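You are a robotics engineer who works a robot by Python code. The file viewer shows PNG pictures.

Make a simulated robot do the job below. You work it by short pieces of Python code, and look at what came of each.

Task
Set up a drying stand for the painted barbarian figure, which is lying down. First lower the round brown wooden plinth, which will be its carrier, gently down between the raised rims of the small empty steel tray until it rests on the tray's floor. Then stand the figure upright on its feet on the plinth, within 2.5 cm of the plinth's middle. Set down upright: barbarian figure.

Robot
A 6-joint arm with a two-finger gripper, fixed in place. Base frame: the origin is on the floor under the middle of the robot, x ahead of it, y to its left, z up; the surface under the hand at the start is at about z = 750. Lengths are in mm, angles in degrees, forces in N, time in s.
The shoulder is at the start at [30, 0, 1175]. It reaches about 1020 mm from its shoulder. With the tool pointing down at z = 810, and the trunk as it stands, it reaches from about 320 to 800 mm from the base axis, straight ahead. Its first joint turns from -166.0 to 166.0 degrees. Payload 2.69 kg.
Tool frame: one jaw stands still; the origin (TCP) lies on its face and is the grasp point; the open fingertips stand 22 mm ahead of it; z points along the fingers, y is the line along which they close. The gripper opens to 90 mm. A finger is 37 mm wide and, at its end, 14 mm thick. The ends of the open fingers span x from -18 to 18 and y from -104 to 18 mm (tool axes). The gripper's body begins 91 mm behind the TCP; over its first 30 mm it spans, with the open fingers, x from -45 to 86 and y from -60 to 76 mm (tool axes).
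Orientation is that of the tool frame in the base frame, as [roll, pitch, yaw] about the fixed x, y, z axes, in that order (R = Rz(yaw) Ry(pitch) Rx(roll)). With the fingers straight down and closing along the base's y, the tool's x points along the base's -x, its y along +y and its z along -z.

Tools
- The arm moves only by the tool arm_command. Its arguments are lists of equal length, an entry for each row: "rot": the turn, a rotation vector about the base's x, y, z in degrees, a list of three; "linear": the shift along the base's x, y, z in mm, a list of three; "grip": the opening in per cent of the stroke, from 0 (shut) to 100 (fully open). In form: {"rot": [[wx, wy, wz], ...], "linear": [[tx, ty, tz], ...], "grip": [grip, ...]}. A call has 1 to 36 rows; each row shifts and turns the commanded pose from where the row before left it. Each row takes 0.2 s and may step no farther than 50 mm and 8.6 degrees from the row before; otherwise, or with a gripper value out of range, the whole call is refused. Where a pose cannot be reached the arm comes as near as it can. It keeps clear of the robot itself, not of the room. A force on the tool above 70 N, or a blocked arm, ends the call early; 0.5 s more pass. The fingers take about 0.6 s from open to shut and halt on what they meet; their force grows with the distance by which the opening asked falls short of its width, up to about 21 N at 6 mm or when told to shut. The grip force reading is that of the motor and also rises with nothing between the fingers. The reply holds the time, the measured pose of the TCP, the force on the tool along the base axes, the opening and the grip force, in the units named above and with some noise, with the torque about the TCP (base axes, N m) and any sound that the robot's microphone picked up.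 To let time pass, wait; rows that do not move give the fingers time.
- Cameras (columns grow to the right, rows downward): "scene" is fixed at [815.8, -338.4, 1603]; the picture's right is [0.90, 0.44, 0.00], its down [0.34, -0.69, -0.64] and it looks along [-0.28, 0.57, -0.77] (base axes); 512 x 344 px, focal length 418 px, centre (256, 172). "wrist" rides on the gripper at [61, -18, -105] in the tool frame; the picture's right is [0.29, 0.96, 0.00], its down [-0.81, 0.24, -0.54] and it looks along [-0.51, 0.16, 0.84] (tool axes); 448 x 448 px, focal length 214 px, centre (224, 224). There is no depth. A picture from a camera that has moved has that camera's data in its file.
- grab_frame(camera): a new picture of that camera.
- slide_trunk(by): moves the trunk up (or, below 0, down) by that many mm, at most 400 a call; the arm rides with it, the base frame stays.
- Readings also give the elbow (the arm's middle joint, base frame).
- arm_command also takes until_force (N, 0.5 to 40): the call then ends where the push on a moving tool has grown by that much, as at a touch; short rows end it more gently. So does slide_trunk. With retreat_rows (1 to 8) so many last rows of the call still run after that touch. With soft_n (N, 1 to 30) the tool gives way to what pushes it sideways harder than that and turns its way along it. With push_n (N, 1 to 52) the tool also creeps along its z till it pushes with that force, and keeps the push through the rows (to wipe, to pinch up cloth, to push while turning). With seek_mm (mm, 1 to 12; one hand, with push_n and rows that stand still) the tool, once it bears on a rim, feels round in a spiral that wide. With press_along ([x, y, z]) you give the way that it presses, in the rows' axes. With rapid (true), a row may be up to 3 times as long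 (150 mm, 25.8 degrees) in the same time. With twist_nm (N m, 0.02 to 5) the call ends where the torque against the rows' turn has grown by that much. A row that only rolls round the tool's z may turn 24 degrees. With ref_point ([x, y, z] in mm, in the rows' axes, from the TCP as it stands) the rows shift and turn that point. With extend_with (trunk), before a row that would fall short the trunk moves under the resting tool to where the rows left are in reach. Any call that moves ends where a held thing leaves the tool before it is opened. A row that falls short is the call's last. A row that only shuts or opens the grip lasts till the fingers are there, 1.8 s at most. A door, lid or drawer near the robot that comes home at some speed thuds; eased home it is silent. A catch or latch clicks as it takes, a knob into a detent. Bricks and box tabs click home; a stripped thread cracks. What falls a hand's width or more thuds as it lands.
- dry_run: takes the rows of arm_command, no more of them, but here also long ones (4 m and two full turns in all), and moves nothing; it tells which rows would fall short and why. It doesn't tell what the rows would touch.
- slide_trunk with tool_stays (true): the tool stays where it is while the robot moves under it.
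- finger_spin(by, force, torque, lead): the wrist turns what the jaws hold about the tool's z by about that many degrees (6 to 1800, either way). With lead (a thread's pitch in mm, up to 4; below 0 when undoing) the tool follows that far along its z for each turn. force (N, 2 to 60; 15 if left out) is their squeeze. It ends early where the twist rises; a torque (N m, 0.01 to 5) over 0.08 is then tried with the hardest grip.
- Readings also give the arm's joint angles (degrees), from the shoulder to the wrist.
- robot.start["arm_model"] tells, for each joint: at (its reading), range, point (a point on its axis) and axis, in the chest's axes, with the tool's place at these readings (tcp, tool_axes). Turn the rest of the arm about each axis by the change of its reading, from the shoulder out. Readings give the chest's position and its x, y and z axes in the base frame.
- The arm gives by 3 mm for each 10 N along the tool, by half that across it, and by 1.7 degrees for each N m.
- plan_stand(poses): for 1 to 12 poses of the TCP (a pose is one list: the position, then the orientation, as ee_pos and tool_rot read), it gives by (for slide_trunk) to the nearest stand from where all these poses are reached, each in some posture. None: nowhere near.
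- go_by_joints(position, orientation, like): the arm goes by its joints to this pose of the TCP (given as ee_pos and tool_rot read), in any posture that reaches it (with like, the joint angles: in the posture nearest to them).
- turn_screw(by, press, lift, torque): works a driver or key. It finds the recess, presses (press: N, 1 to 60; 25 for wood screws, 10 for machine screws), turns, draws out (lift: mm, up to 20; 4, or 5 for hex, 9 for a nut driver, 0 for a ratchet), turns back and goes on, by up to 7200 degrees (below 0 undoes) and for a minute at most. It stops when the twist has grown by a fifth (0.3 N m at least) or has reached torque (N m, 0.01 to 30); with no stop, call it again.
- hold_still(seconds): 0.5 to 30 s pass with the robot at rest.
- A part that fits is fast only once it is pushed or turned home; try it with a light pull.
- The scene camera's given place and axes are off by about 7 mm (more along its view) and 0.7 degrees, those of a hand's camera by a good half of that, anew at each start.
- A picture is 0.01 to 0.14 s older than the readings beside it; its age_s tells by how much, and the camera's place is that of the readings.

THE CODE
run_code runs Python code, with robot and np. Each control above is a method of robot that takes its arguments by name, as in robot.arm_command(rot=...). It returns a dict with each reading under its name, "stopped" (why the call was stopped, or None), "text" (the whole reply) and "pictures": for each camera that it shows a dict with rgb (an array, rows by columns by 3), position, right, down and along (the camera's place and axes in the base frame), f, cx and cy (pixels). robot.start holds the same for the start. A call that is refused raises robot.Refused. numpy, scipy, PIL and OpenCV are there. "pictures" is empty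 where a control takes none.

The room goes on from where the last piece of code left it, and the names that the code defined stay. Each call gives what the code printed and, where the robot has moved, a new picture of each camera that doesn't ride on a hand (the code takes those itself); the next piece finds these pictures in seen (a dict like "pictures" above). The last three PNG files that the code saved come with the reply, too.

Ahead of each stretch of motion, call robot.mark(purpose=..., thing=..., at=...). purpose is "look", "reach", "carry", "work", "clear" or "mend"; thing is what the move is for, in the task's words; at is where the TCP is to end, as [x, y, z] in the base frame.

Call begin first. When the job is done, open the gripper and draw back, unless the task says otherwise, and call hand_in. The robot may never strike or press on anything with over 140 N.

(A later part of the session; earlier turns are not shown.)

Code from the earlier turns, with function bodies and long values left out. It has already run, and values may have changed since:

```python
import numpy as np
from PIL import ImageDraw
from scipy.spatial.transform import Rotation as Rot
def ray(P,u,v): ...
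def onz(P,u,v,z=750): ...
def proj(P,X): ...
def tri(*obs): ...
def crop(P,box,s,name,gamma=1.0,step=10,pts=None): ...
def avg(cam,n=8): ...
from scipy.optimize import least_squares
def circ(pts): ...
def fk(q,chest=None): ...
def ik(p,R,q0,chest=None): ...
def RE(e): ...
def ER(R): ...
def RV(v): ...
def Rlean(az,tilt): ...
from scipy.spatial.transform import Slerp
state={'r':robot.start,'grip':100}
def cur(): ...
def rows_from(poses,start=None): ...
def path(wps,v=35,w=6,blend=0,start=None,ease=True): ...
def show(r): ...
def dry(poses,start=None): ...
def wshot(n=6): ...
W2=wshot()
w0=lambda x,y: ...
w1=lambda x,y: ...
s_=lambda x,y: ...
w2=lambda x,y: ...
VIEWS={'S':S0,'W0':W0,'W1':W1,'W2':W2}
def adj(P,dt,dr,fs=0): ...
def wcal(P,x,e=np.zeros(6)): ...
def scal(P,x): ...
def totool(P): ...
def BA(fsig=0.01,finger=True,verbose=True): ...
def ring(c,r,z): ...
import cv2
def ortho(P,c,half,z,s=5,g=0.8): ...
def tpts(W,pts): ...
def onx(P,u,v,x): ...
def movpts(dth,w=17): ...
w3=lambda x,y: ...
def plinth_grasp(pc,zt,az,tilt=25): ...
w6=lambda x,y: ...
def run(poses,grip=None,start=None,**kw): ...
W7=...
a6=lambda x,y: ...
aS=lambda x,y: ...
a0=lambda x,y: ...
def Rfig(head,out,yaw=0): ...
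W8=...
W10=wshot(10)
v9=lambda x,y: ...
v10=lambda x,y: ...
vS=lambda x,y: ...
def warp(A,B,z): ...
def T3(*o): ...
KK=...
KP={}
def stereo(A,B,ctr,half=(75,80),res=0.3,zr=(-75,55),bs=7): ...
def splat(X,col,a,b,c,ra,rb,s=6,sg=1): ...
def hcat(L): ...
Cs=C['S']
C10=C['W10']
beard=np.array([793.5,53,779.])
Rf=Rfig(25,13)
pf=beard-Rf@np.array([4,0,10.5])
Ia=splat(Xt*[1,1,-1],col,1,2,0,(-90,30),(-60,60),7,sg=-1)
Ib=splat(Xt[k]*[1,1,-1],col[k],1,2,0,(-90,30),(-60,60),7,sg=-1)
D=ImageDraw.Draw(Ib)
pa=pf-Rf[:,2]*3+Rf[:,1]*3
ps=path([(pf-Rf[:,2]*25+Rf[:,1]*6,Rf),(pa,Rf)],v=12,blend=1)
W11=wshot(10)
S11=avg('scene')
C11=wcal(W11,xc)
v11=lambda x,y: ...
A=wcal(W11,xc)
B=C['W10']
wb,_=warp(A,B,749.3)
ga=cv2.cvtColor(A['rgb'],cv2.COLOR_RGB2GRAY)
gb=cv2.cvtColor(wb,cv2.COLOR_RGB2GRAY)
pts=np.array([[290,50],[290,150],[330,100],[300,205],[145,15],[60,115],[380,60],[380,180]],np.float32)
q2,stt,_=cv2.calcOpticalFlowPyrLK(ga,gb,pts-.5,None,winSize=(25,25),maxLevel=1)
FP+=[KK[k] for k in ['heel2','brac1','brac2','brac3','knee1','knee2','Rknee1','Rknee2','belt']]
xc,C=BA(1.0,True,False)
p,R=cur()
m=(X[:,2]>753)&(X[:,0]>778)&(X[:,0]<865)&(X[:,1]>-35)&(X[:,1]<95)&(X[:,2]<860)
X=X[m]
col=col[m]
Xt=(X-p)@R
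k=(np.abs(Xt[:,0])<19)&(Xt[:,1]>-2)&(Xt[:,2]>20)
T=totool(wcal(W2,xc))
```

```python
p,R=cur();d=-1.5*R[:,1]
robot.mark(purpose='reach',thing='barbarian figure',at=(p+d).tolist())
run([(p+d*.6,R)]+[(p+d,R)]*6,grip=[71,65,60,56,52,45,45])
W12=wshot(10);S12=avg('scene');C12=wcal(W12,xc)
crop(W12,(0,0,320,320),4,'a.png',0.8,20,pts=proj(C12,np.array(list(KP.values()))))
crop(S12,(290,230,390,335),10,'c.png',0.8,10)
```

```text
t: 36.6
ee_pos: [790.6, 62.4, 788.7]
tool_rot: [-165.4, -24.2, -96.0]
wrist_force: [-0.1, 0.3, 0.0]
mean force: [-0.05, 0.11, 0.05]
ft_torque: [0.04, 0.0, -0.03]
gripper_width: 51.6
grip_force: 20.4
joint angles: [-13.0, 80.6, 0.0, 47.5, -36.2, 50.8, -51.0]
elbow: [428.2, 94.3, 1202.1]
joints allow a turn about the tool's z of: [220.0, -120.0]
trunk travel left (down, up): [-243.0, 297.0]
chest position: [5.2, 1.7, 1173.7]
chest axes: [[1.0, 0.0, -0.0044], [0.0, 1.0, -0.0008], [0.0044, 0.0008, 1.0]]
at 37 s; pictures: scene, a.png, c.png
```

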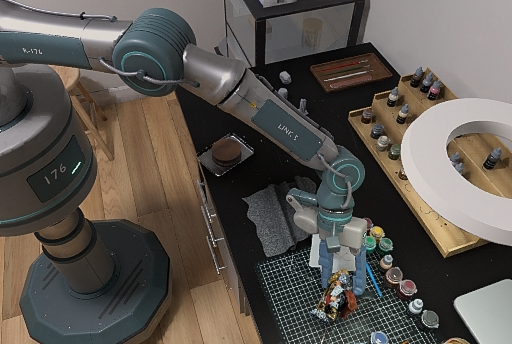

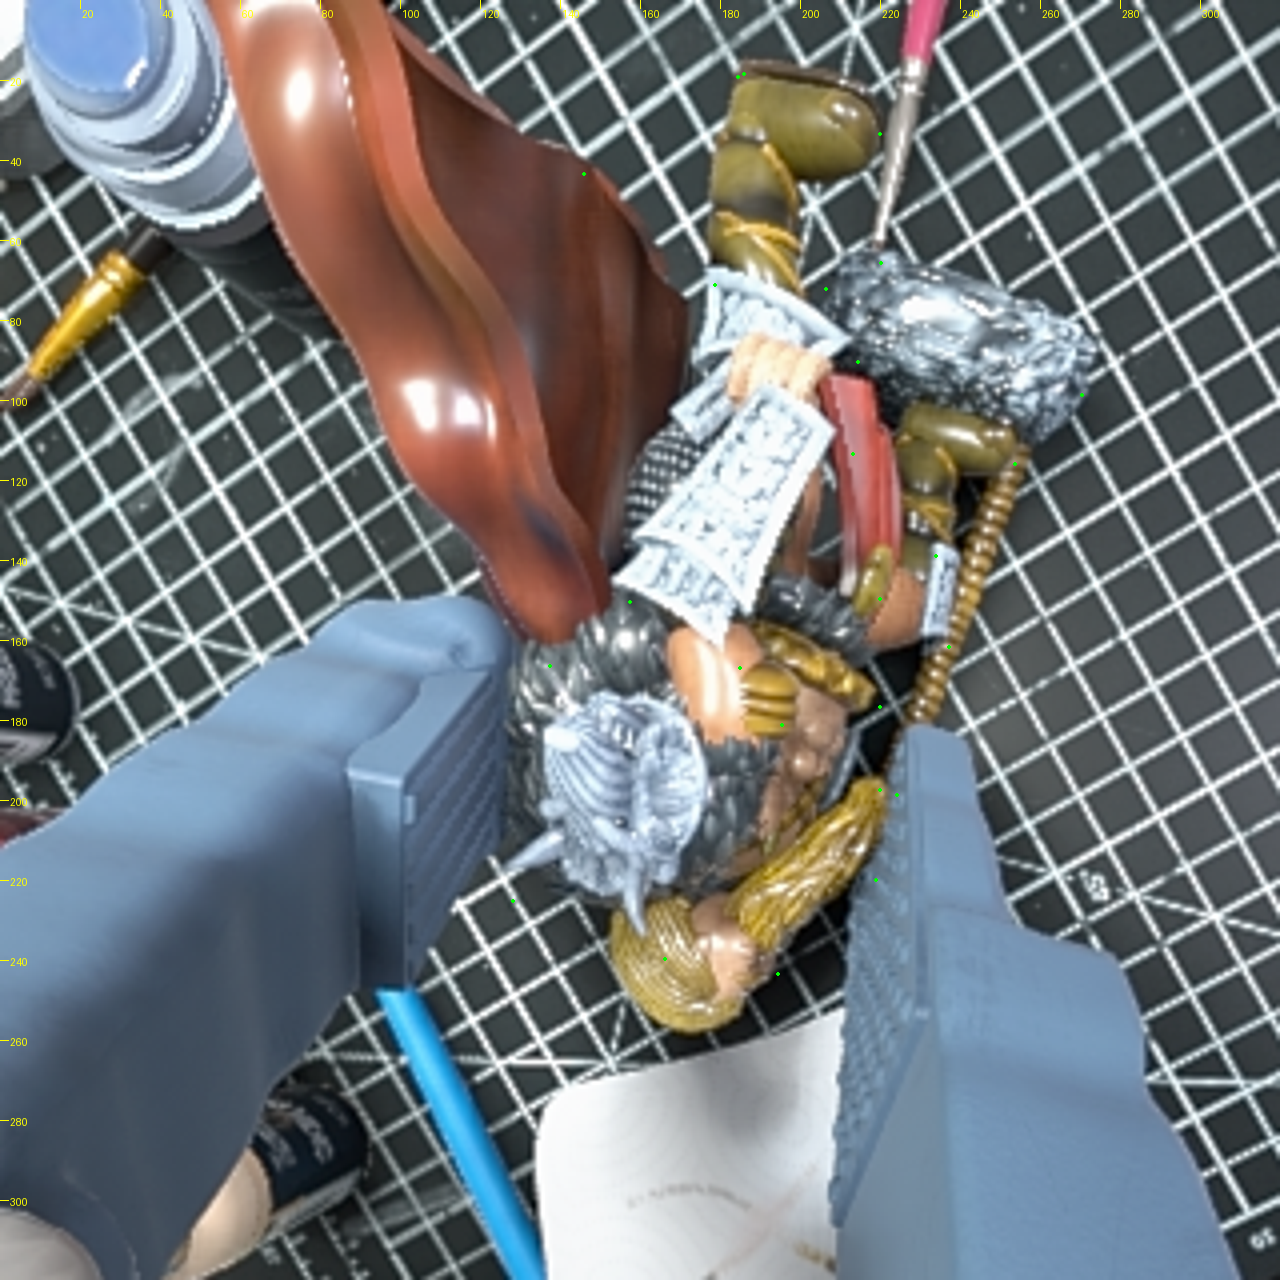

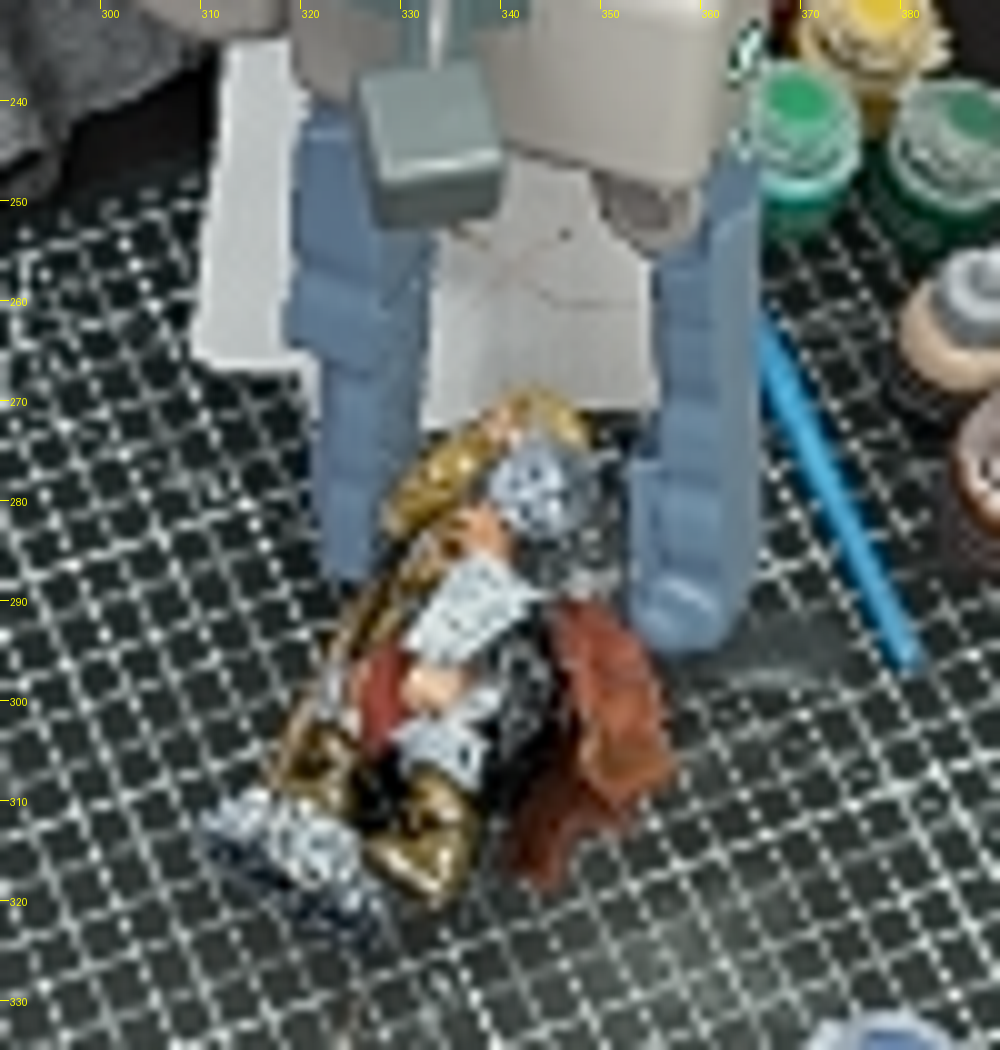

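```python
from scipy.spatial import cKDTree
C11=C['W11']
# 3D anchors for pixels of W11
uv=proj(C11,X);dep=(X-C11['position'])@C11['along'];tree=cKDTree(uv)
g11=cv2.cvtColor(W11['rgb'],cv2.COLOR_RGB2GRAY)
pix=np.array([(745,240),(725,145),(740,310),(790,345),(770,380),(790,440),(740,500),(680,560),(700,610),(765,715),(620,780),(670,790),(590,850),(650,850),(830,830),(780,890),(715,940),(670,970),(930,590),(925,520),(870,585),(810,670),(900,340),(990,370),(950,400),(1030,370),(965,550),(650,490),(790,610),(700,410)])/4
A3=[]
for q in pix:
    dd,ii=tree.query(q,25);z=np.median(dep[ii]);o,d=ray(C11,*q);A3.append(o+d*z/(d@C11['along']))
A3=np.array(A3)
def track(Wa,Wb,pa,guess=None):
    f=lambda W:cv2.resize(cv2.cvtColor(W['rgb'],cv2.COLOR_RGB2GRAY),None,fx=2,fy=2,interpolation=cv2.INTER_CUBIC).astype(np.float32)
    a,b=f(Wa),f(Wb);out=[];sc=[];h=12;s=24
    a=np.pad(a,60,mode='edge');b=np.pad(b,60,mode='edge')
    for q,g in zip(pa,pa if guess is None else guess):
        x,y=(q*2).round().astype(int)+60;gx,gy=(g*2).round().astype(int)+60
        m=cv2.matchTemplate(b[gy-h-s:gy+h+s,gx-h-s:gx+h+s],a[y-h:y+h,x-h:x+h],cv2.TM_CCOEFF_NORMED)
        m2=cv2.resize(m,None,fx=5,fy=5,interpolation=cv2.INTER_CUBIC);j,i=np.unravel_index(m2.argmax(),m2.shape)
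        out.append(q+(np.array([(i-2)/5-s+gx-x,(j-2)/5-s+gy-y]))/2);sc.append(m.max())
    return np.array(out),np.array(sc)
c0=np.array([818,30,785.])
def pnp(Cam,P3,px,x0=np.zeros(6)):
    f=lambda x:(proj(Cam,(P3-c0)@RV(x[:3]).T+c0+x[3:])-px).ravel()
    s=least_squares(f,x0,loss='soft_l1',f_scale=.4);s=least_squares(f,s.x,loss='cauchy',f_scale=.5);return s.x,np.linalg.norm(s.fun.reshape(-1,2),axis=1)
px12,sc=track(W11,W12,pix)
x12,e=pnp(C12,A3,px12);print(x12,e)
pp=[(x/2,y/2) for x,y in [(212,210),(225,170),(260,143),(305,136),(360,148),(410,185),(438,230),(444,270),(430,312),(400,338),(355,346),(300,332),(255,300),(222,255)]]
for z in [773,775,777]:print(z,circ([onz(wcal(W8,xc),*q,z) for q in pp]))
u0=np.array([0.065,1,0.0]);u0/=np.linalg.norm(u0)
sole0=np.array([815,-24.5,779.])
p,R=cur();ut=R.T@RV(x12[:3])@u0;solet=R.T@(RV(x12[:3])@(sole0-c0)+c0+x12[3:]-p);print(ut.round(3).tolist(),solet)
def upright(R,ut):
    u=R@ut;a=np.cross(u,[0,0,1]);return Rot.from_rotvec(a/np.linalg.norm(a)*np.arctan2(np.linalg.norm(a),u[2])).as_matrix()@R
PL=np.array([424.5,286.5,776.5])
qa,_=ik(p+[-10,5,65],R,state['r']['joint angles'])
for yw in [0,-15]:
    Rq=RV([0,0,yw])@upright(R,ut);pq=PL-Rq@solet
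    qb,e=ik(pq+[0,0,35],Rq,[-15,40,0,130,-50,-50,0]);print(yw,pq,qa,qb,e)
    for t in np.linspace(0,1,9):
        a,b,J=fk(qa+(qb-qa)*t);print('  ',a,a+b@solet,(b@ut).round(2).tolist())
```

```text
[ 0.5  2.5 -0.7  1.4 -1.9 -0.4] [0.1 0.5 0.1 0.2 0.4 0.2 0.1 0.  0.1 0.2 0.4 0.1 0.1 0.2 0.2 0.2 0.1 0.7
 0.3 0.3 1.5 0.1 0.1 0.1 0.1 0.1 0.1 1.3 0.  0.5]
773 (array([424.7, 287.9]), np.float64(39.20758053713899), np.float64(0.39997716265897765))
775 (array([423.5, 288.8]), np.float64(38.6145478911251), np.float64(0.3939273245442931))
777 (array([422.2, 289.8]), np.float64(38.021515245108525), np.float64(0.38787748642961156))
[-0.909, -0.078, -0.409] [ 73.8 -21.6  51.7]
0 [392.2 279.  863.1] [-13.5  72.5   0.   54.7 -35.6  51.9 -51.4] [-14.6  56.2   0.  139.  -51.3 -75.  -17.9] 4.65645966462524e-13
   [780.6  67.4 853.7] [805.5 -21.3 843.2] [0.08, 1.0, 0.01]
   [769.4  90.9 817.1] [802.6   6.3 798.7] [-0.01, 0.99, 0.13]
   [743.6 120.5 787.9] [784.   42.1 759.4] [-0.09, 0.96, 0.27]
   [703.6 154.  768.8] [749.4  84.1 728.7] [-0.16, 0.89, 0.43]
   [651.  188.6 762.8] [699.7 129.8 710.2] [-0.19, 0.78, 0.59]
   [589.1 221.2 772.1] [637.6 176.1 707.3] [-0.2, 0.63, 0.75]
   [522.  248.9 798.1] [567.4 219.7 722.8] [-0.16, 0.45, 0.88]
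   [454.8 268.9 840.7] [494.5 257.6 757.7] [-0.09, 0.23, 0.97]
   [392.2 279.  898.1] [424.5 286.5 811.5] [-0.0, -0.0, 1.0]
-15 [391.4 287.6 863.1] [-13.5  72.5   0.   54.7 -35.6  51.9 -51.4] [-24.8  57.7   0.  144.  -27.7 -84.9 -15.8] 4.390615778583799e-13
   [780.6  67.4 853.7] [805.5 -21.3 843.2] [0.08, 1.0, 0.01]
   [760.6 114.1 808.3] [792.7  30.1 785.8] [0.0, 0.99, 0.17]
   [725.4 161.3 775.2] [762.7  84.2 739.8] [-0.06, 0.94, 0.35]
   [678.  205.2 756.9] [718.2 137.2 708.5] [-0.09, 0.85, 0.52]
   [622.3 242.6 754.7] [663.3 185.6 694.2] [-0.1, 0.72, 0.68]
   [562.4 270.8 769. ] [602.3 226.6 698. ] [-0.08, 0.57, 0.82]
   [502.  288.1 798.8] [539.7 257.8 719.7] [-0.06, 0.39, 0.92]
   [444.3 293.7 842.5] [479.4 278.  758.2] [-0.02, 0.2, 0.98]
   [391.4 287.6 898.1] [424.5 286.5 811.5] [-0.0, 0.0, 1.0]
at 37 s; pictures: none, as the robot has not moved
```

```python
sole0=np.array([816,-24.5,783.]);p,R=cur()
solet=R.T@(RV(x12[:3])@(sole0-c0)+c0+x12[3:]-p)
PL=np.array([424,287.5,776.5])
Rq=RV([0,0,15])@upright(R,ut);pq=PL-Rq@solet
q_0,_=ik(p,R,state['r']['joint angles'])
ph2=pq+[0,0,22]
qb,e=ik(ph2,Rq,[-15,40,0,130,-50,-50,0]);print(pq,qb,e,ik(pq-Rq[:,2]*110+[0,0,30],Rq,qb))
pA=p+[-8,4,75];pB=pq+[6,-4,60]
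qa,_=ik(p+[-3,1,35],R,q_0);qB,_=ik(pB+[15,-9,0],Rq,qb)
def mk(v):
    base=path([(pA,R),(pB,R),(ph2,R)],v=v,blend=1.5);n=len(base);i0=2;i1=n-4;out=[];qs=[];q=qa.copy()
    qs0,_=ik(base[i0][0],R,qa);qs1,_=ik(base[i1][0],Rq,qB)
    wt=np.minimum(np.minimum(np.arange(i1-i0)+1,i1-i0-np.arange(i1-i0))/2.5,1);ts=np.cumsum(wt)/wt.sum()
    for i,(a,_) in enumerate(base):
        if i<=i0: out.append((a,R));qs.append(qs0);continue
        if i>=i1: out.append((a,Rq));qs.append(qs1);continue
        w=qs0+(qs1-qs0)*ts[i-i0-1]
        f=lambda x:fk([x[0],x[1],0,x[2],*w[4:]])[0]-a
        s=least_squares(f,q[[0,1,3]]);q=np.r_[s.x[0],s.x[1],0,s.x[2],w[4:]];out.append((a,Rot.from_matrix(fk(q)[1]).as_matrix()));qs.append(q)
    return out,np.array(qs)
for v in [21,22,23,24]:
    ps,qs=mk(v);j=np.where(qs[:,5]<0)[0][0];print(v,len(ps),qs[j-1:j+1,5],np.linalg.norm(rows_from(ps)[1],axis=1).max(),dry(ps))
ps,qs=mk(22)
for (a,b),q in zip(ps,qs):print(a,a+b@solet,q)
```

```text
[392.9 275.6 863. ] [ -9.8  57.6   0.  130.5 -72.1 -68.1 -13.3] 5.116038899116403e-13 (array([  6.8,  48.8,   0. , 136. , -89.9, -65.8, -10.2]), np.float64(2.4234012582761816e-13))
21 29 [ 0.8 -4.7] 6.329596566367503 every row is in reach
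22 28 [ 4.2 -1.6] 6.619749201868248 every row is in reach
23 27 [ 1.7 -4.4] 6.9356167707600465 every row is in reach
24 26 [ 5.5 -1. ] 7.2821784050452125 every row is in reach
[789.8  62.8 795.7] [815.9 -25.9 789.2] [-13.2  75.8   0.   51.2 -35.6  51.8 -51.8]
[788.3  63.5 809.8] [814.4 -25.2 803.3] [-13.2  75.8   0.   51.2 -35.6  51.8 -51.8]
[786.1  64.7 831. ] [812.1 -24.1 824.5] [-13.2  75.8   0.   51.2 -35.6  51.8 -51.8]
[780.8  67.4 848.7] [808.4 -20.8 841.8] [-13.4  72.2   0.   56.3 -36.4  49.5 -51. ]
[770.6  72.8 861. ] [801.4 -14.2 852.9] [-13.6  68.    0.   63.3 -37.9  44.9 -49.3]
[755.5  80.9 867.7] [790.2  -4.5 857.7] [-14.   64.    0.   71.  -39.9  39.1 -47.1]
[737.   90.8 870.7] [775.7   7.5 858.1] [-14.4  60.5   0.   78.2 -41.9  33.2 -45. ]
[718.4 100.7 873.6] [760.7  19.8 857.8] [-14.6  57.4   0.   84.7 -43.8  27.4 -42.9]
[699.8 110.7 876.5] [745.5  32.4 857. ] [-14.7  54.5   0.   90.6 -45.8  21.6 -40.8]
[681.2 120.6 879.4] [729.9  45.3 855.9] [-14.7  52.    0.   95.9 -47.7  15.8 -38.7]
[662.6 130.5 882.2] [713.9  58.5 854.4] [-14.5  49.8   0.  100.8 -49.7  10.  -36.6]
[644.  140.5 885.1] [697.4  72.  852.6] [-14.2  47.8   0.  105.2 -51.7   4.2 -34.5]
[625.4 150.4 888. ] [680.6  86.  850.5] [-13.7  46.2   0.  109.2 -53.6  -1.6 -32.3]
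[606.9 160.4 890.9] [663.2 100.3 848.3] [-13.2  44.8   0.  112.8 -55.6  -7.4 -30.2]
[588.3 170.3 893.7] [645.3 115.1 845.9] [-12.5  43.9   0.  116.1 -57.5 -13.3 -28.1]
[569.7 180.3 896.6] [626.9 130.3 843.5] [-11.8  43.2   0.  118.9 -59.5 -19.1 -26. ]
[551.1 190.2 899.5] [607.9 146.  841.1] [-11.   42.9   0.  121.5 -61.5 -24.9 -23.9]
[532.5 200.1 902.4] [588.3 162.2 838.8] [-10.2  43.    0.  123.7 -63.4 -30.7 -21.8]
[513.9 210.1 905.2] [567.9 178.9 836.7] [ -9.4  43.4   0.  125.6 -65.4 -36.5 -19.6]
[495.3 220.  908.1] [546.9 196.1 834.9] [ -8.7  44.2   0.  127.2 -67.4 -42.3 -17.5]
[476.7 230.  911. ] [525.1 213.9 833.6] [ -8.1  45.5   0.  128.4 -69.3 -48.1 -15.4]
[458.1 239.9 913.9] [502.5 232.1 832.9] [ -7.6  47.1   0.  129.4 -71.3 -53.9 -13.3]
[439.5 249.9 916.7] [479.1 250.7 832.9] [ -7.3  49.2   0.  130.1 -73.2 -59.8 -11.2]
[421.4 259.5 918.8] [456.2 267.7 833.3] [ -7.5  51.    0.  130.6 -74.8 -64.4  -9.5]
[407.3 267.2 914.7] [438.4 279.1 828.2] [ -8.2  52.8   0.  130.7 -75.6 -66.7  -8.6]
[396.4 273.2 905.6] [427.5 285.2 819.1] [ -8.2  52.8   0.  130.7 -75.6 -66.7  -8.6]
[394.  274.8 892. ] [425.1 286.8 805.5] [ -8.2  52.8   0.  130.7 -75.6 -66.7  -8.6]
[392.9 275.6 885. ] [424.  287.5 798.5] [ -8.2  52.8   0.  130.7 -75.6 -66.7  -8.6]
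at 37 s; pictures: scene
```

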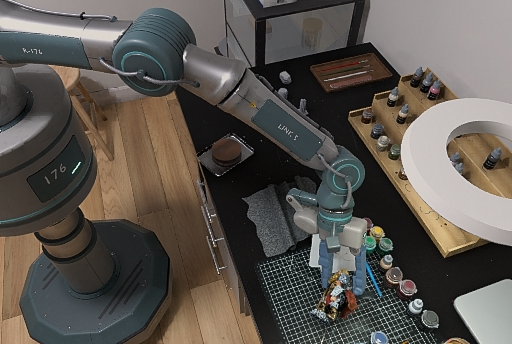

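```python
robot.mark(purpose='carry',thing='barbarian figure',at=pq.tolist())
r=run(ps[:2])
W13=wshot(1);px13,sc=track(W12,W13,px12);sh=np.linalg.norm(px13-px12,axis=1);print('shift',np.median(sh),sh[:4])
if r['stopped'] is None and np.median(sh)<1.5 and r['grip_force']>15:
    run(ps[2:],start=ps[1])
    W14=wshot(10);S14=avg('scene',12)
    crop(W14,(0,0,448,448),3,'a.png',0.8,20,pts=px12)
    crop(S14,(175,90,275,190),10,'c.png',0.8,10)
else:
    crop(W13,(0,0,320,320),4,'a.png',0.8,20,pts=px12)
```

```text
t: 37.5
ee_pos: [789.1, 66.2, 809.3]
tool_rot: [-165.5, -24.2, -96.0]
wrist_force: [-1.2, -0.4, -0.5]
ft_torque: [0.01, 0.03, 0.03]
gripper_width: 51.6
grip_force: 19.7
joint angles: [-13.1, 77.7, 0.0, 50.2, -36.1, 51.0, -51.0]
elbow: [423.8, 92.2, 1224.1]
joints allow a turn about the tool's z of: [220.0, -120.0]
trunk travel left (down, up): [-243.0, 297.0]
chest position: [4.4, 1.1, 1175.0]
chest axes: [[1.0, 0.0, -0.0045], [0.0, 1.0, -0.0009], [0.0045, 0.0009, 1.0]]
shift 0.09999999999999432 [0.1 0.8 0.  0. ]
t: 43.2
ee_pos: [391.7, 276.5, 885.9]
tool_rot: [-169.3, 65.3, -82.9]
wrist_force: [-0.2, -0.5, -0.3]
ft_torque: [-0.02, 0.04, 0.0]
gripper_width: 51.6
grip_force: 19.9
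joint angles: [-9.8, 57.2, 0.0, 131.2, -71.9, -68.2, -13.9]
elbow: [386.0, 61.1, 1362.4]
joints allow a turn about the tool's z of: [180.0, -150.0]
trunk travel left (down, up): [-243.0, 297.0]
chest position: [4.0, 0.5, 1174.3]
chest axes: [[1.0, 0.0, -0.003], [0.0, 1.0, -0.0007], [0.003, 0.0007, 1.0]]
at 43 s; pictures: scene, a.png, c.png
```

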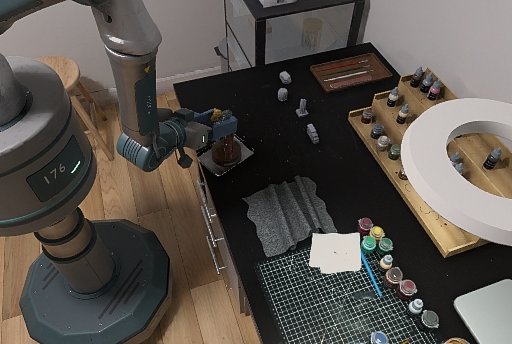

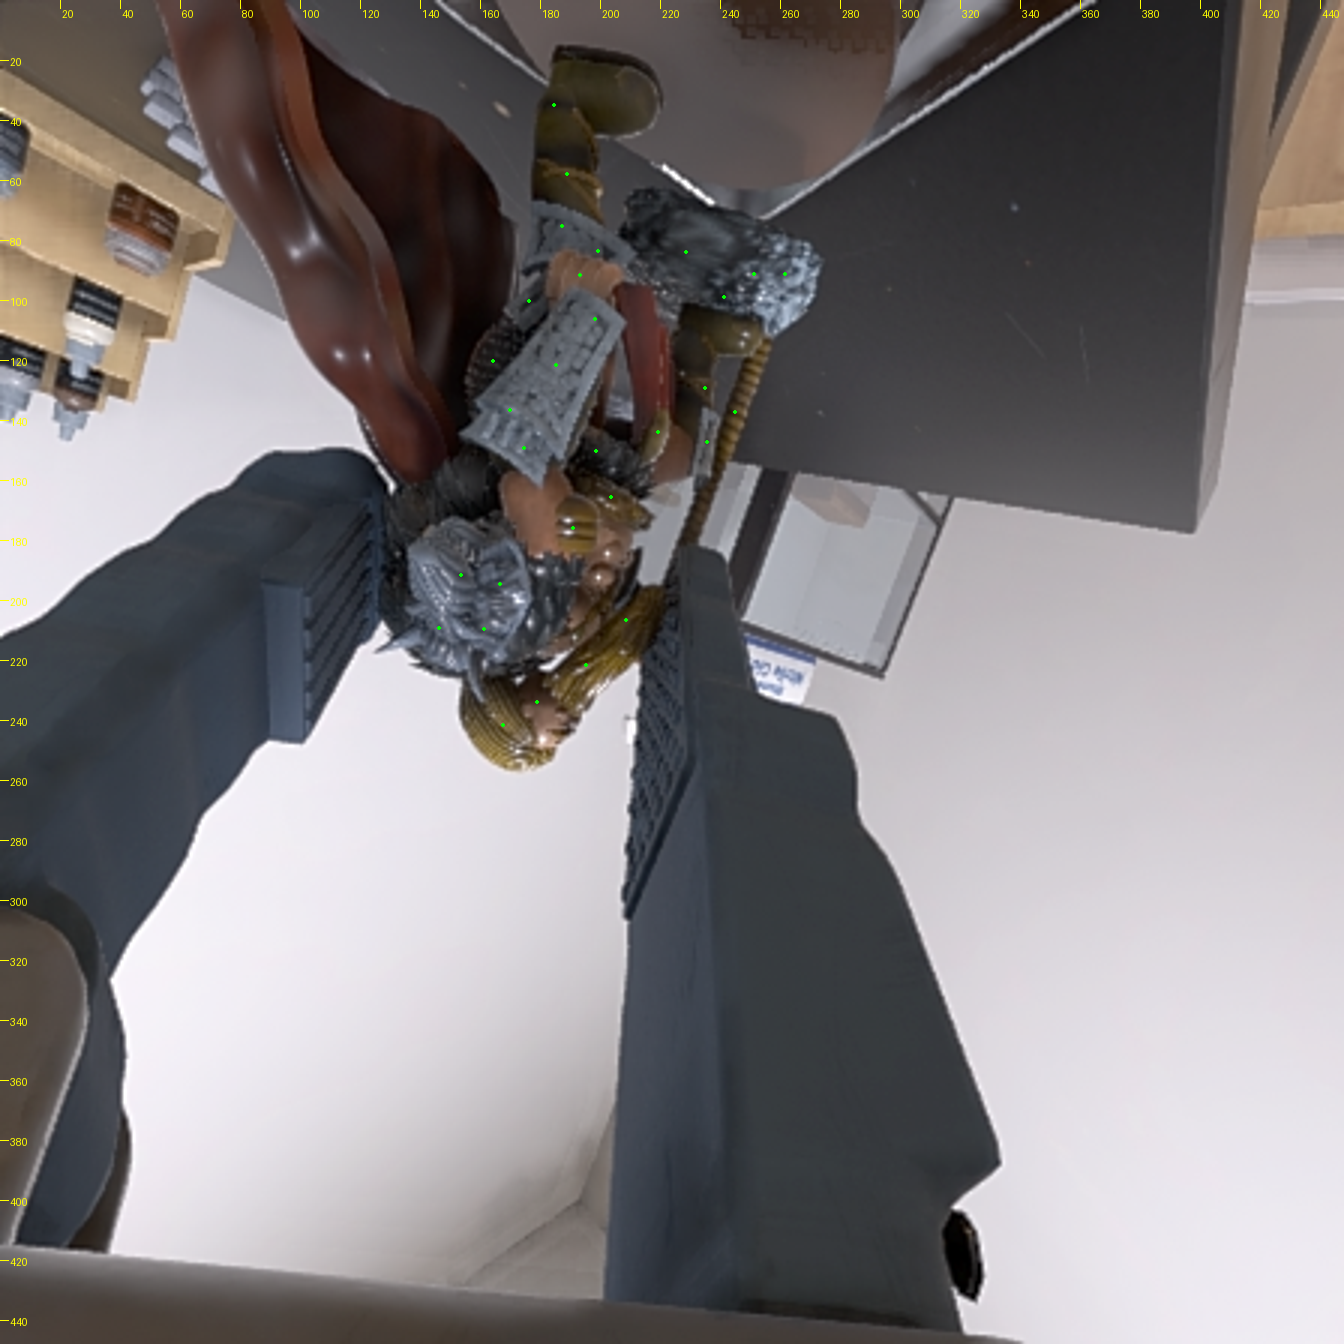

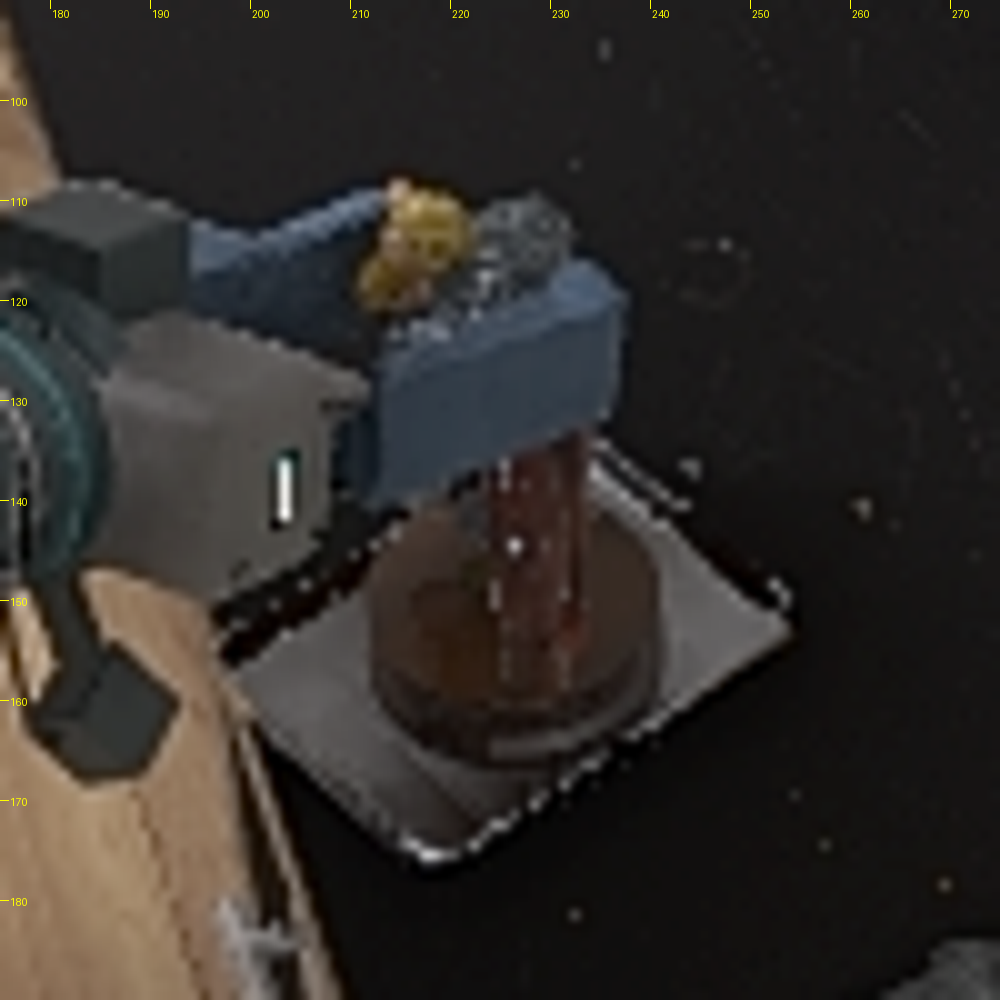

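```python
import matplotlib;matplotlib.use('Agg')
import matplotlib.pyplot as plt
hm=X[(X[:,1]<-9)&(X[:,2]<782)&(X[:,0]<830)];ft=X[(X[:,1]<-12)&(X[:,2]>790)&(X[:,2]<808)&(X[:,0]<833)]
hd=X[(X[:,0]<799)&(X[:,2]<761)&(X[:,1]>-5)&(X[:,1]<48)&(col[:,0].astype(int)-col[:,2]>40)]
print('handle',np.polyfit(hd[:,1],hd[:,0],1).round(3).tolist(),np.polyfit(hd[:,1],hd[:,2],1).round(3).tolist())
def plane(Pa,Pb):
    P=C[Pa[0]] if isinstance(Pa[0],str) else Pa[0];o,a=ray(P,*Pa[1:]);_,b=ray(P,*Pb[1:]);n=np.cross(a,b);return o,n/np.linalg.norm(n)
C7=wcal(W7,xc);a7=lambda x,y:(C7,185-x/13,365-y/13)
HL=[plane(v9(1036,450),v9(1017,835)),plane(v10(1019,715),v10(897,1070)),plane(v11(998,462),v11(880,760)),plane(a6(420,778),a6(760,790)),plane(a7(510,718),a7(800,716))]
d=np.linalg.svd(np.array([n for o,n in HL]))[2][-1];print('handle dir',(d*np.sign(d[1])).round(3).tolist())
HM={'W9':plane(v9(830,281),v9(1030,301)),'W10':plane(v10(880,480),v10(1070,555)),'W11':plane(v11(880,253),v11(1050,322)),'S':plane(vS(210,845),vS(375,945)),'W6':plane(a6(862,790),a6(886,705)),'W7':plane(a7(885,715),a7(906,640))}
FT={'W9':plane(v9(618,170),v9(730,168)),'W10':plane(v10(720,323),v10(840,355)),'W11':plane(v11(730,63),v11(845,88)),'S':plane(vS(366,850),vS(445,898))}
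fig,ax=plt.subplots(1,2,figsize=(16,9))
ua=np.array([.075,1,0]);ua/=np.linalg.norm(ua);fa=np.cross(ua,[0,0,1]);fa=fa*np.cos(.19)+np.array([0,0,1])*np.sin(.19);la=np.cross(fa,ua);B=np.c_[fa,la,ua]
for P_ in (hm,ft):
    Y=(P_-sole0)@B;ax[0].plot(Y[:,1],Y[:,2],'.',ms=1);ax[1].plot(Y[:,0],Y[:,2],'.',ms=1)
for DD,f0,rg in [(HM,-13,(-32,-2)),(FT,9,(5,25))]:
    for k,(o,n) in DD.items():
        nn=n@B;oo=(o-sole0)@B;l=np.array(rg);ax[0].plot(l,(nn@oo-nn[0]*f0-nn[1]*l)/nn[2],label=k);print(k,'slope along foot',round(-nn[0]/nn[2],3))
for a in ax:a.set_aspect('equal');a.grid();
ax[0].legend();ax[0].set_ylim(-12,22);plt.savefig('a.png',bbox_inches='tight')
C14=wcal(W14,xc);p,R=cur()
crop(W14,(140,0,320,120),7,'b.png',0.6,10,pts=proj(C14,ring(PL,39.5,775)))
print(p+R@solet,(R@ut).round(3).tolist())
```

```text
Traceback (most recent call last):
  File "code38", line 2, in <module>
    import matplotlib;matplotlib.use('Agg')
    ^^^^^^^^^^^^^^^^^
ModuleNotFoundError: No module named 'matplotlib'
at 43 s; pictures: none, as the robot has not moved
```

```python
mh=(X[:,1]<-3)&(X[:,2]<782)&(X[:,0]<830);mf=(X[:,1]<-8)&(X[:,2]>790)&(X[:,2]<808)&(X[:,0]<833)
hd=X[(X[:,0]<799)&(X[:,2]<761)&(X[:,1]>-5)&(X[:,1]<48)&(col[:,0].astype(int)-col[:,2]>40)]
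print('handle',np.polyfit(hd[:,1],hd[:,0],1).round(3).tolist(),np.polyfit(hd[:,1],hd[:,2],1).round(3).tolist())
def plane(Pa,Pb):
    P=C[Pa[0]] if isinstance(Pa[0],str) else Pa[0];o,a=ray(P,*Pa[1:]);_,b=ray(P,*Pb[1:]);n=np.cross(a,b);return o,n/np.linalg.norm(n)
C7=wcal(W7,xc);a7=lambda x,y:(C7,185-x/13,365-y/13)
HL=[plane(v9(1036,450),v9(1017,835)),plane(v10(1019,715),v10(897,1070)),plane(v11(998,462),v11(880,760)),plane(a6(420,778),a6(760,790)),plane(a7(510,718),a7(800,716))]
d=np.linalg.svd(np.array([n for o,n in HL]))[2][-1];print('handle dir',(d*np.sign(d[1])).round(3).tolist())
HM={'W9':plane(v9(830,281),v9(1030,301)),'W10':plane(v10(880,480),v10(1070,555)),'W11':plane(v11(880,253),v11(1050,322)),'S':plane(vS(210,845),vS(375,945)),'W6':plane(a6(862,790),a6(886,705)),'W7':plane(a7(885,715),a7(906,640))}
FT={'W9':plane(v9(618,170),v9(730,168)),'W10':plane(v10(720,323),v10(840,355)),'W11':plane(v11(730,63),v11(845,88)),'S':plane(vS(366,850),vS(445,898))}
ua=np.array([.075,1,0]);ua/=np.linalg.norm(ua);fa=np.cross(ua,[0,0,1]);fa=fa*np.cos(.19)+np.array([0,0,1])*np.sin(.19);la=np.cross(fa,ua);B=np.c_[fa,la,ua]
k=mh|mf;Y=(X[k]-sole0)@B
I=splat(Y,col[k],1,2,0,(-40,30),(-10,30),18,sg=-1);D=ImageDraw.Draw(I)
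for DD,f0,rg in [(HM,-13,(-32,-2)),(FT,9,(5,25))]:
    for kk,(o,n) in DD.items():
        nn=n@B;oo=(o-sole0)@B;l=np.array(rg);h=(nn@oo-nn[0]*f0-nn[1]*l)/nn[2];print(kk,'slope along foot',round(-nn[0]/nn[2],3))
        pts=[((a+40)*18,(30-b)*18) for a,b in zip(l,h)];D.line(pts,fill='cyan');D.text(pts[1],kk,fill='white')
I.save('a.png')
splat((X-sole0)@B,col,0,1,2,(-40,60),(-40,70),8,sg=-1).save('c.png')
C14=wcal(W14,xc);p,R=cur()
crop(W14,(140,0,320,120),7,'b.png',0.6,10,pts=proj(C14,ring(PL,39.5,775)))
print(p+R@solet,(R@ut).round(3).tolist())
```

```text
handle [0.088, 791.423] [-0.019, 759.365]
handle dir [0.087, 0.996, 0.009]
W9 slope along foot 0.012
W10 slope along foot 0.024
W11 slope along foot 0.028
S slope along foot -0.113
W6 slope along foot -0.622
W7 slope along foot -0.724
W9 slope along foot 0.118
W10 slope along foot 0.144
W11 slope along foot 0.209
S slope along foot -0.124
[422.8 288.3 799.4] [0.0, 0.002, 1.0]
at 43 s; pictures: a.png, c.png, b.png
```

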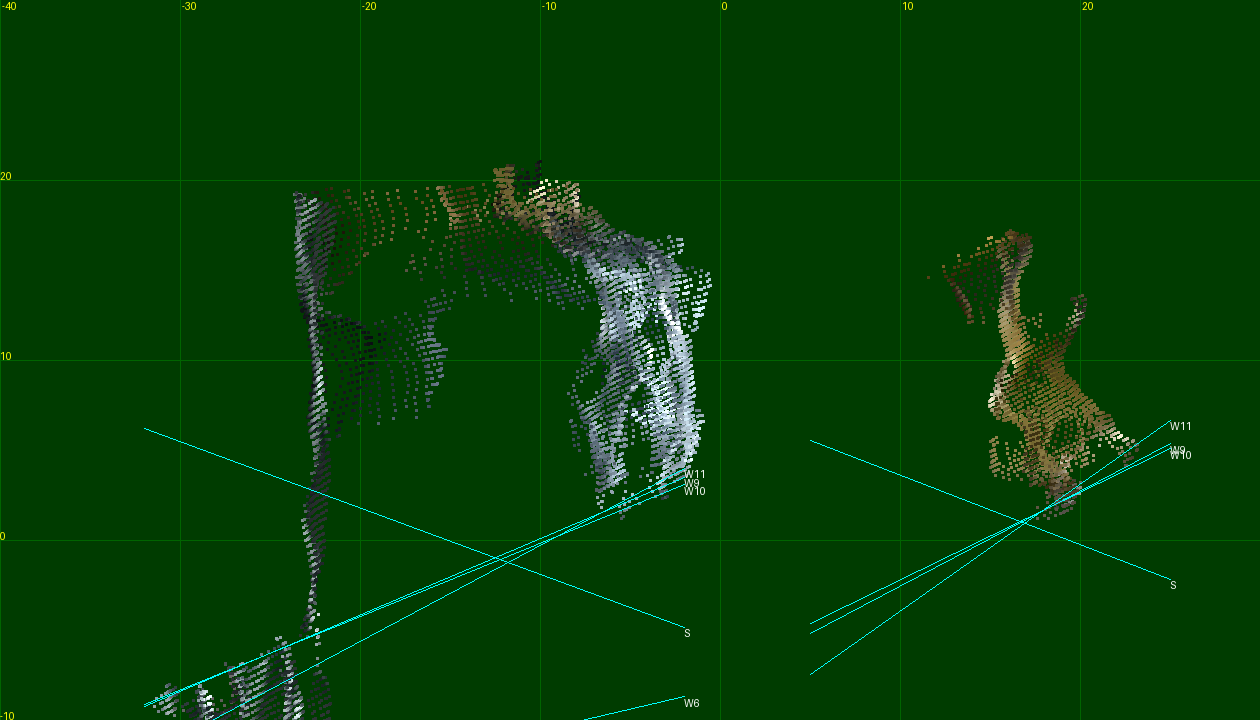

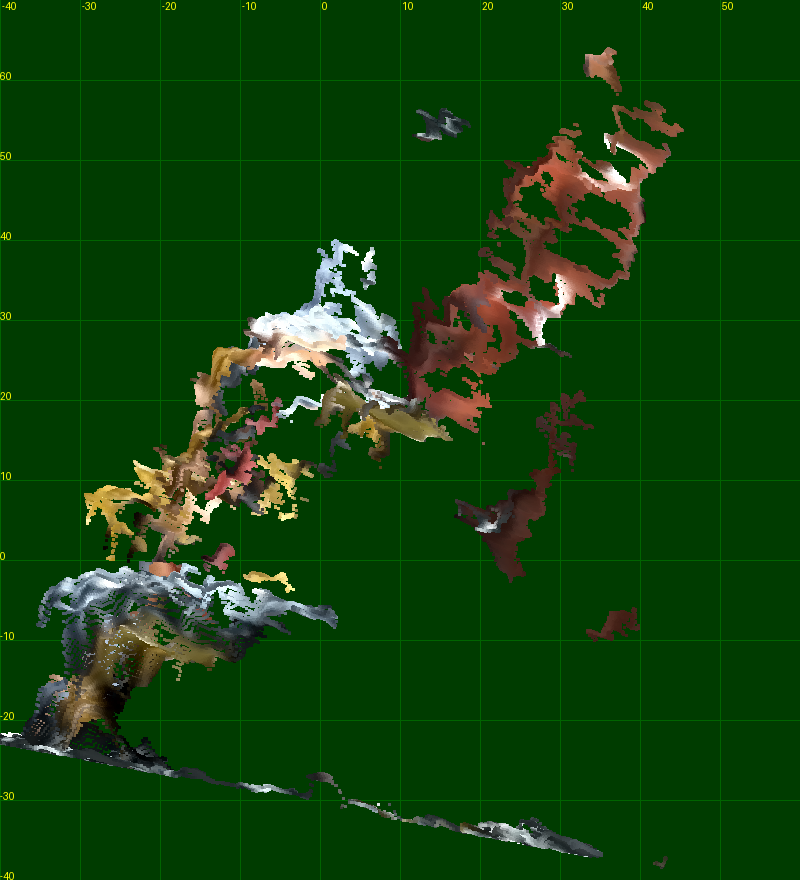

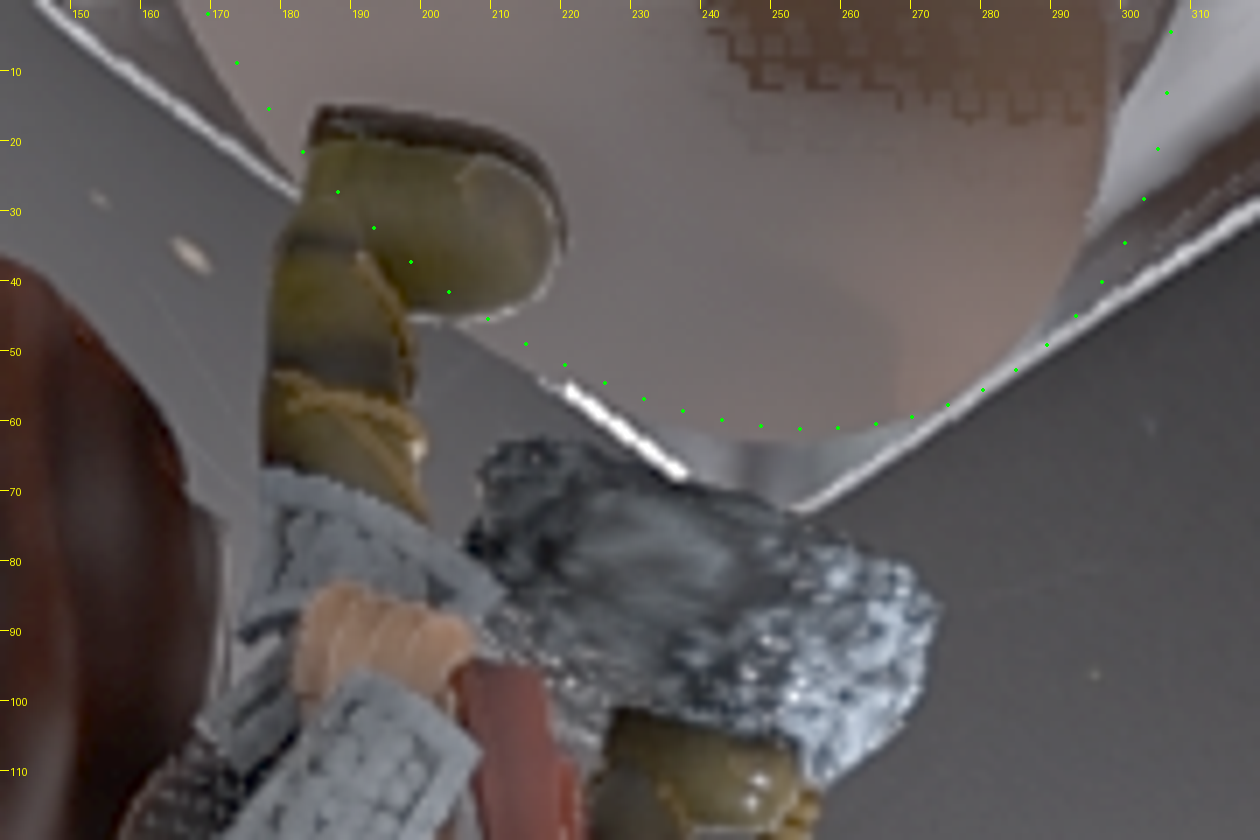

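```python
pp14=[(140+x/7,y/7) for x,y in [(180,10),(225,95),(290,180),(500,355),(620,405),(800,441),(950,405),(1050,300),(1100,170),(1112,40)]]
for z in [773,775,777,779]:print(z,circ([onz(C14,*q,z) for q in pp14]))
u1=np.array([0.105,1,-0.005]);u1/=np.linalg.norm(u1)
ut=W12['R'].T@RV(x12[:3])@u1
p,R=cur();Rn=upright(R,ut);s0=p+R@solet;tgt=np.array([428.,287.5])
sl=Slerp([0,1],Rot.from_matrix([R,Rn]));ps=[]
for h,fr in [(797,.2),(793,.5),(789,.8),(785.5,1),(782.5,1),(780,1),(778,1),(776.8,1),(775.6,1),(774.4,1),(773.2,1),(772,1),(770.8,1),(769.6,1),(768.4,1)]:
    Rr=sl(fr).as_matrix();ps.append((np.r_[s0[:2]+(tgt-s0[:2])*fr,h]-Rr@solet,Rr))
print(dry(ps))
robot.mark(purpose='carry',thing='barbarian figure',at=ps[8][0].tolist())
run(ps,until_force=4)
p,R=cur();print('sole',p+R@solet)
W15=wshot(10);S15=avg('scene');C15=wcal(W15,xc)
px15,sc=track(W14,W15,px12);print((px15-px12).round(1).tolist())
crop(W15,(100,0,330,270),5,'a.png',0.6,20,pts=px12)
crop(S15,(175,90,275,190),10,'c.png',0.8,10)
```

```text
773 (array([426.7, 293.9]), np.float64(39.9278460473022), np.float64(0.39833860421323775))
775 (array([426.2, 291.2]), np.float64(39.11452882180464), np.float64(0.39022457652564285))
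777 (array([425.7, 288.5]), np.float64(38.30121159630243), np.float64(0.38211054883809525))
779 (array([425.3, 285.8]), np.float64(37.48789437080225), np.float64(0.37399652115055926))
every row is in reach
t: 46.0
ee_pos: [394.0, 273.9, 861.4]
tool_rot: [-163.1, 66.1, -77.3]
wrist_force: [-0.7, -0.7, 1.5]
ft_torque: [0.01, -0.06, 0.05]
gripper_width: 51.6
grip_force: 19.9
joint angles: [-9.3, 61.9, 0.0, 129.0, -70.9, -70.3, -18.8]
elbow: [399.8, 61.1, 1329.3]
joints allow a turn about the tool's z of: [190.0, -150.0]
trunk travel left (down, up): [-244.0, 296.0]
chest position: [3.9, 0.4, 1174.3]
chest axes: [[1.0, 0.0, -0.003], [0.0, 1.0, -0.0006], [0.003, 0.0006, 1.0]]
stopped in row 11: the force on the tool changed by as much as was asked; the commanded pose now lies on the row's line, as far along as the tool got
sole [428.6 287.5 776.5]
[[-0.2, 0.1], [0.3, -0.5], [0.1, -0.1], [-0.2, 0.1], [0.1, -0.1], [0.0, 0.3], [0.1, 0.3], [0.0, 0.2], [0.2, 0.1], [-0.3, 0.0], [-0.1, 0.1], [0.1, 0.1], [-0.1, 0.0], [-0.2, 0.1], [0.2, -0.2], [0.2, -0.1], [-0.2, 0.1], [0.1, 0.1], [0.1, -0.1], [0.7, 0.8], [-0.1, -0.1], [-0.1, 0.1], [0.2, -0.2], [0.1, -0.1], [0.2, -0.1], [0.2, -0.1], [0.2, 0.1], [0.1, 0.0], [-0.1, 0.0], [-0.2, 0.2]]
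at 46 s; pictures: scene, a.png, c.png
```

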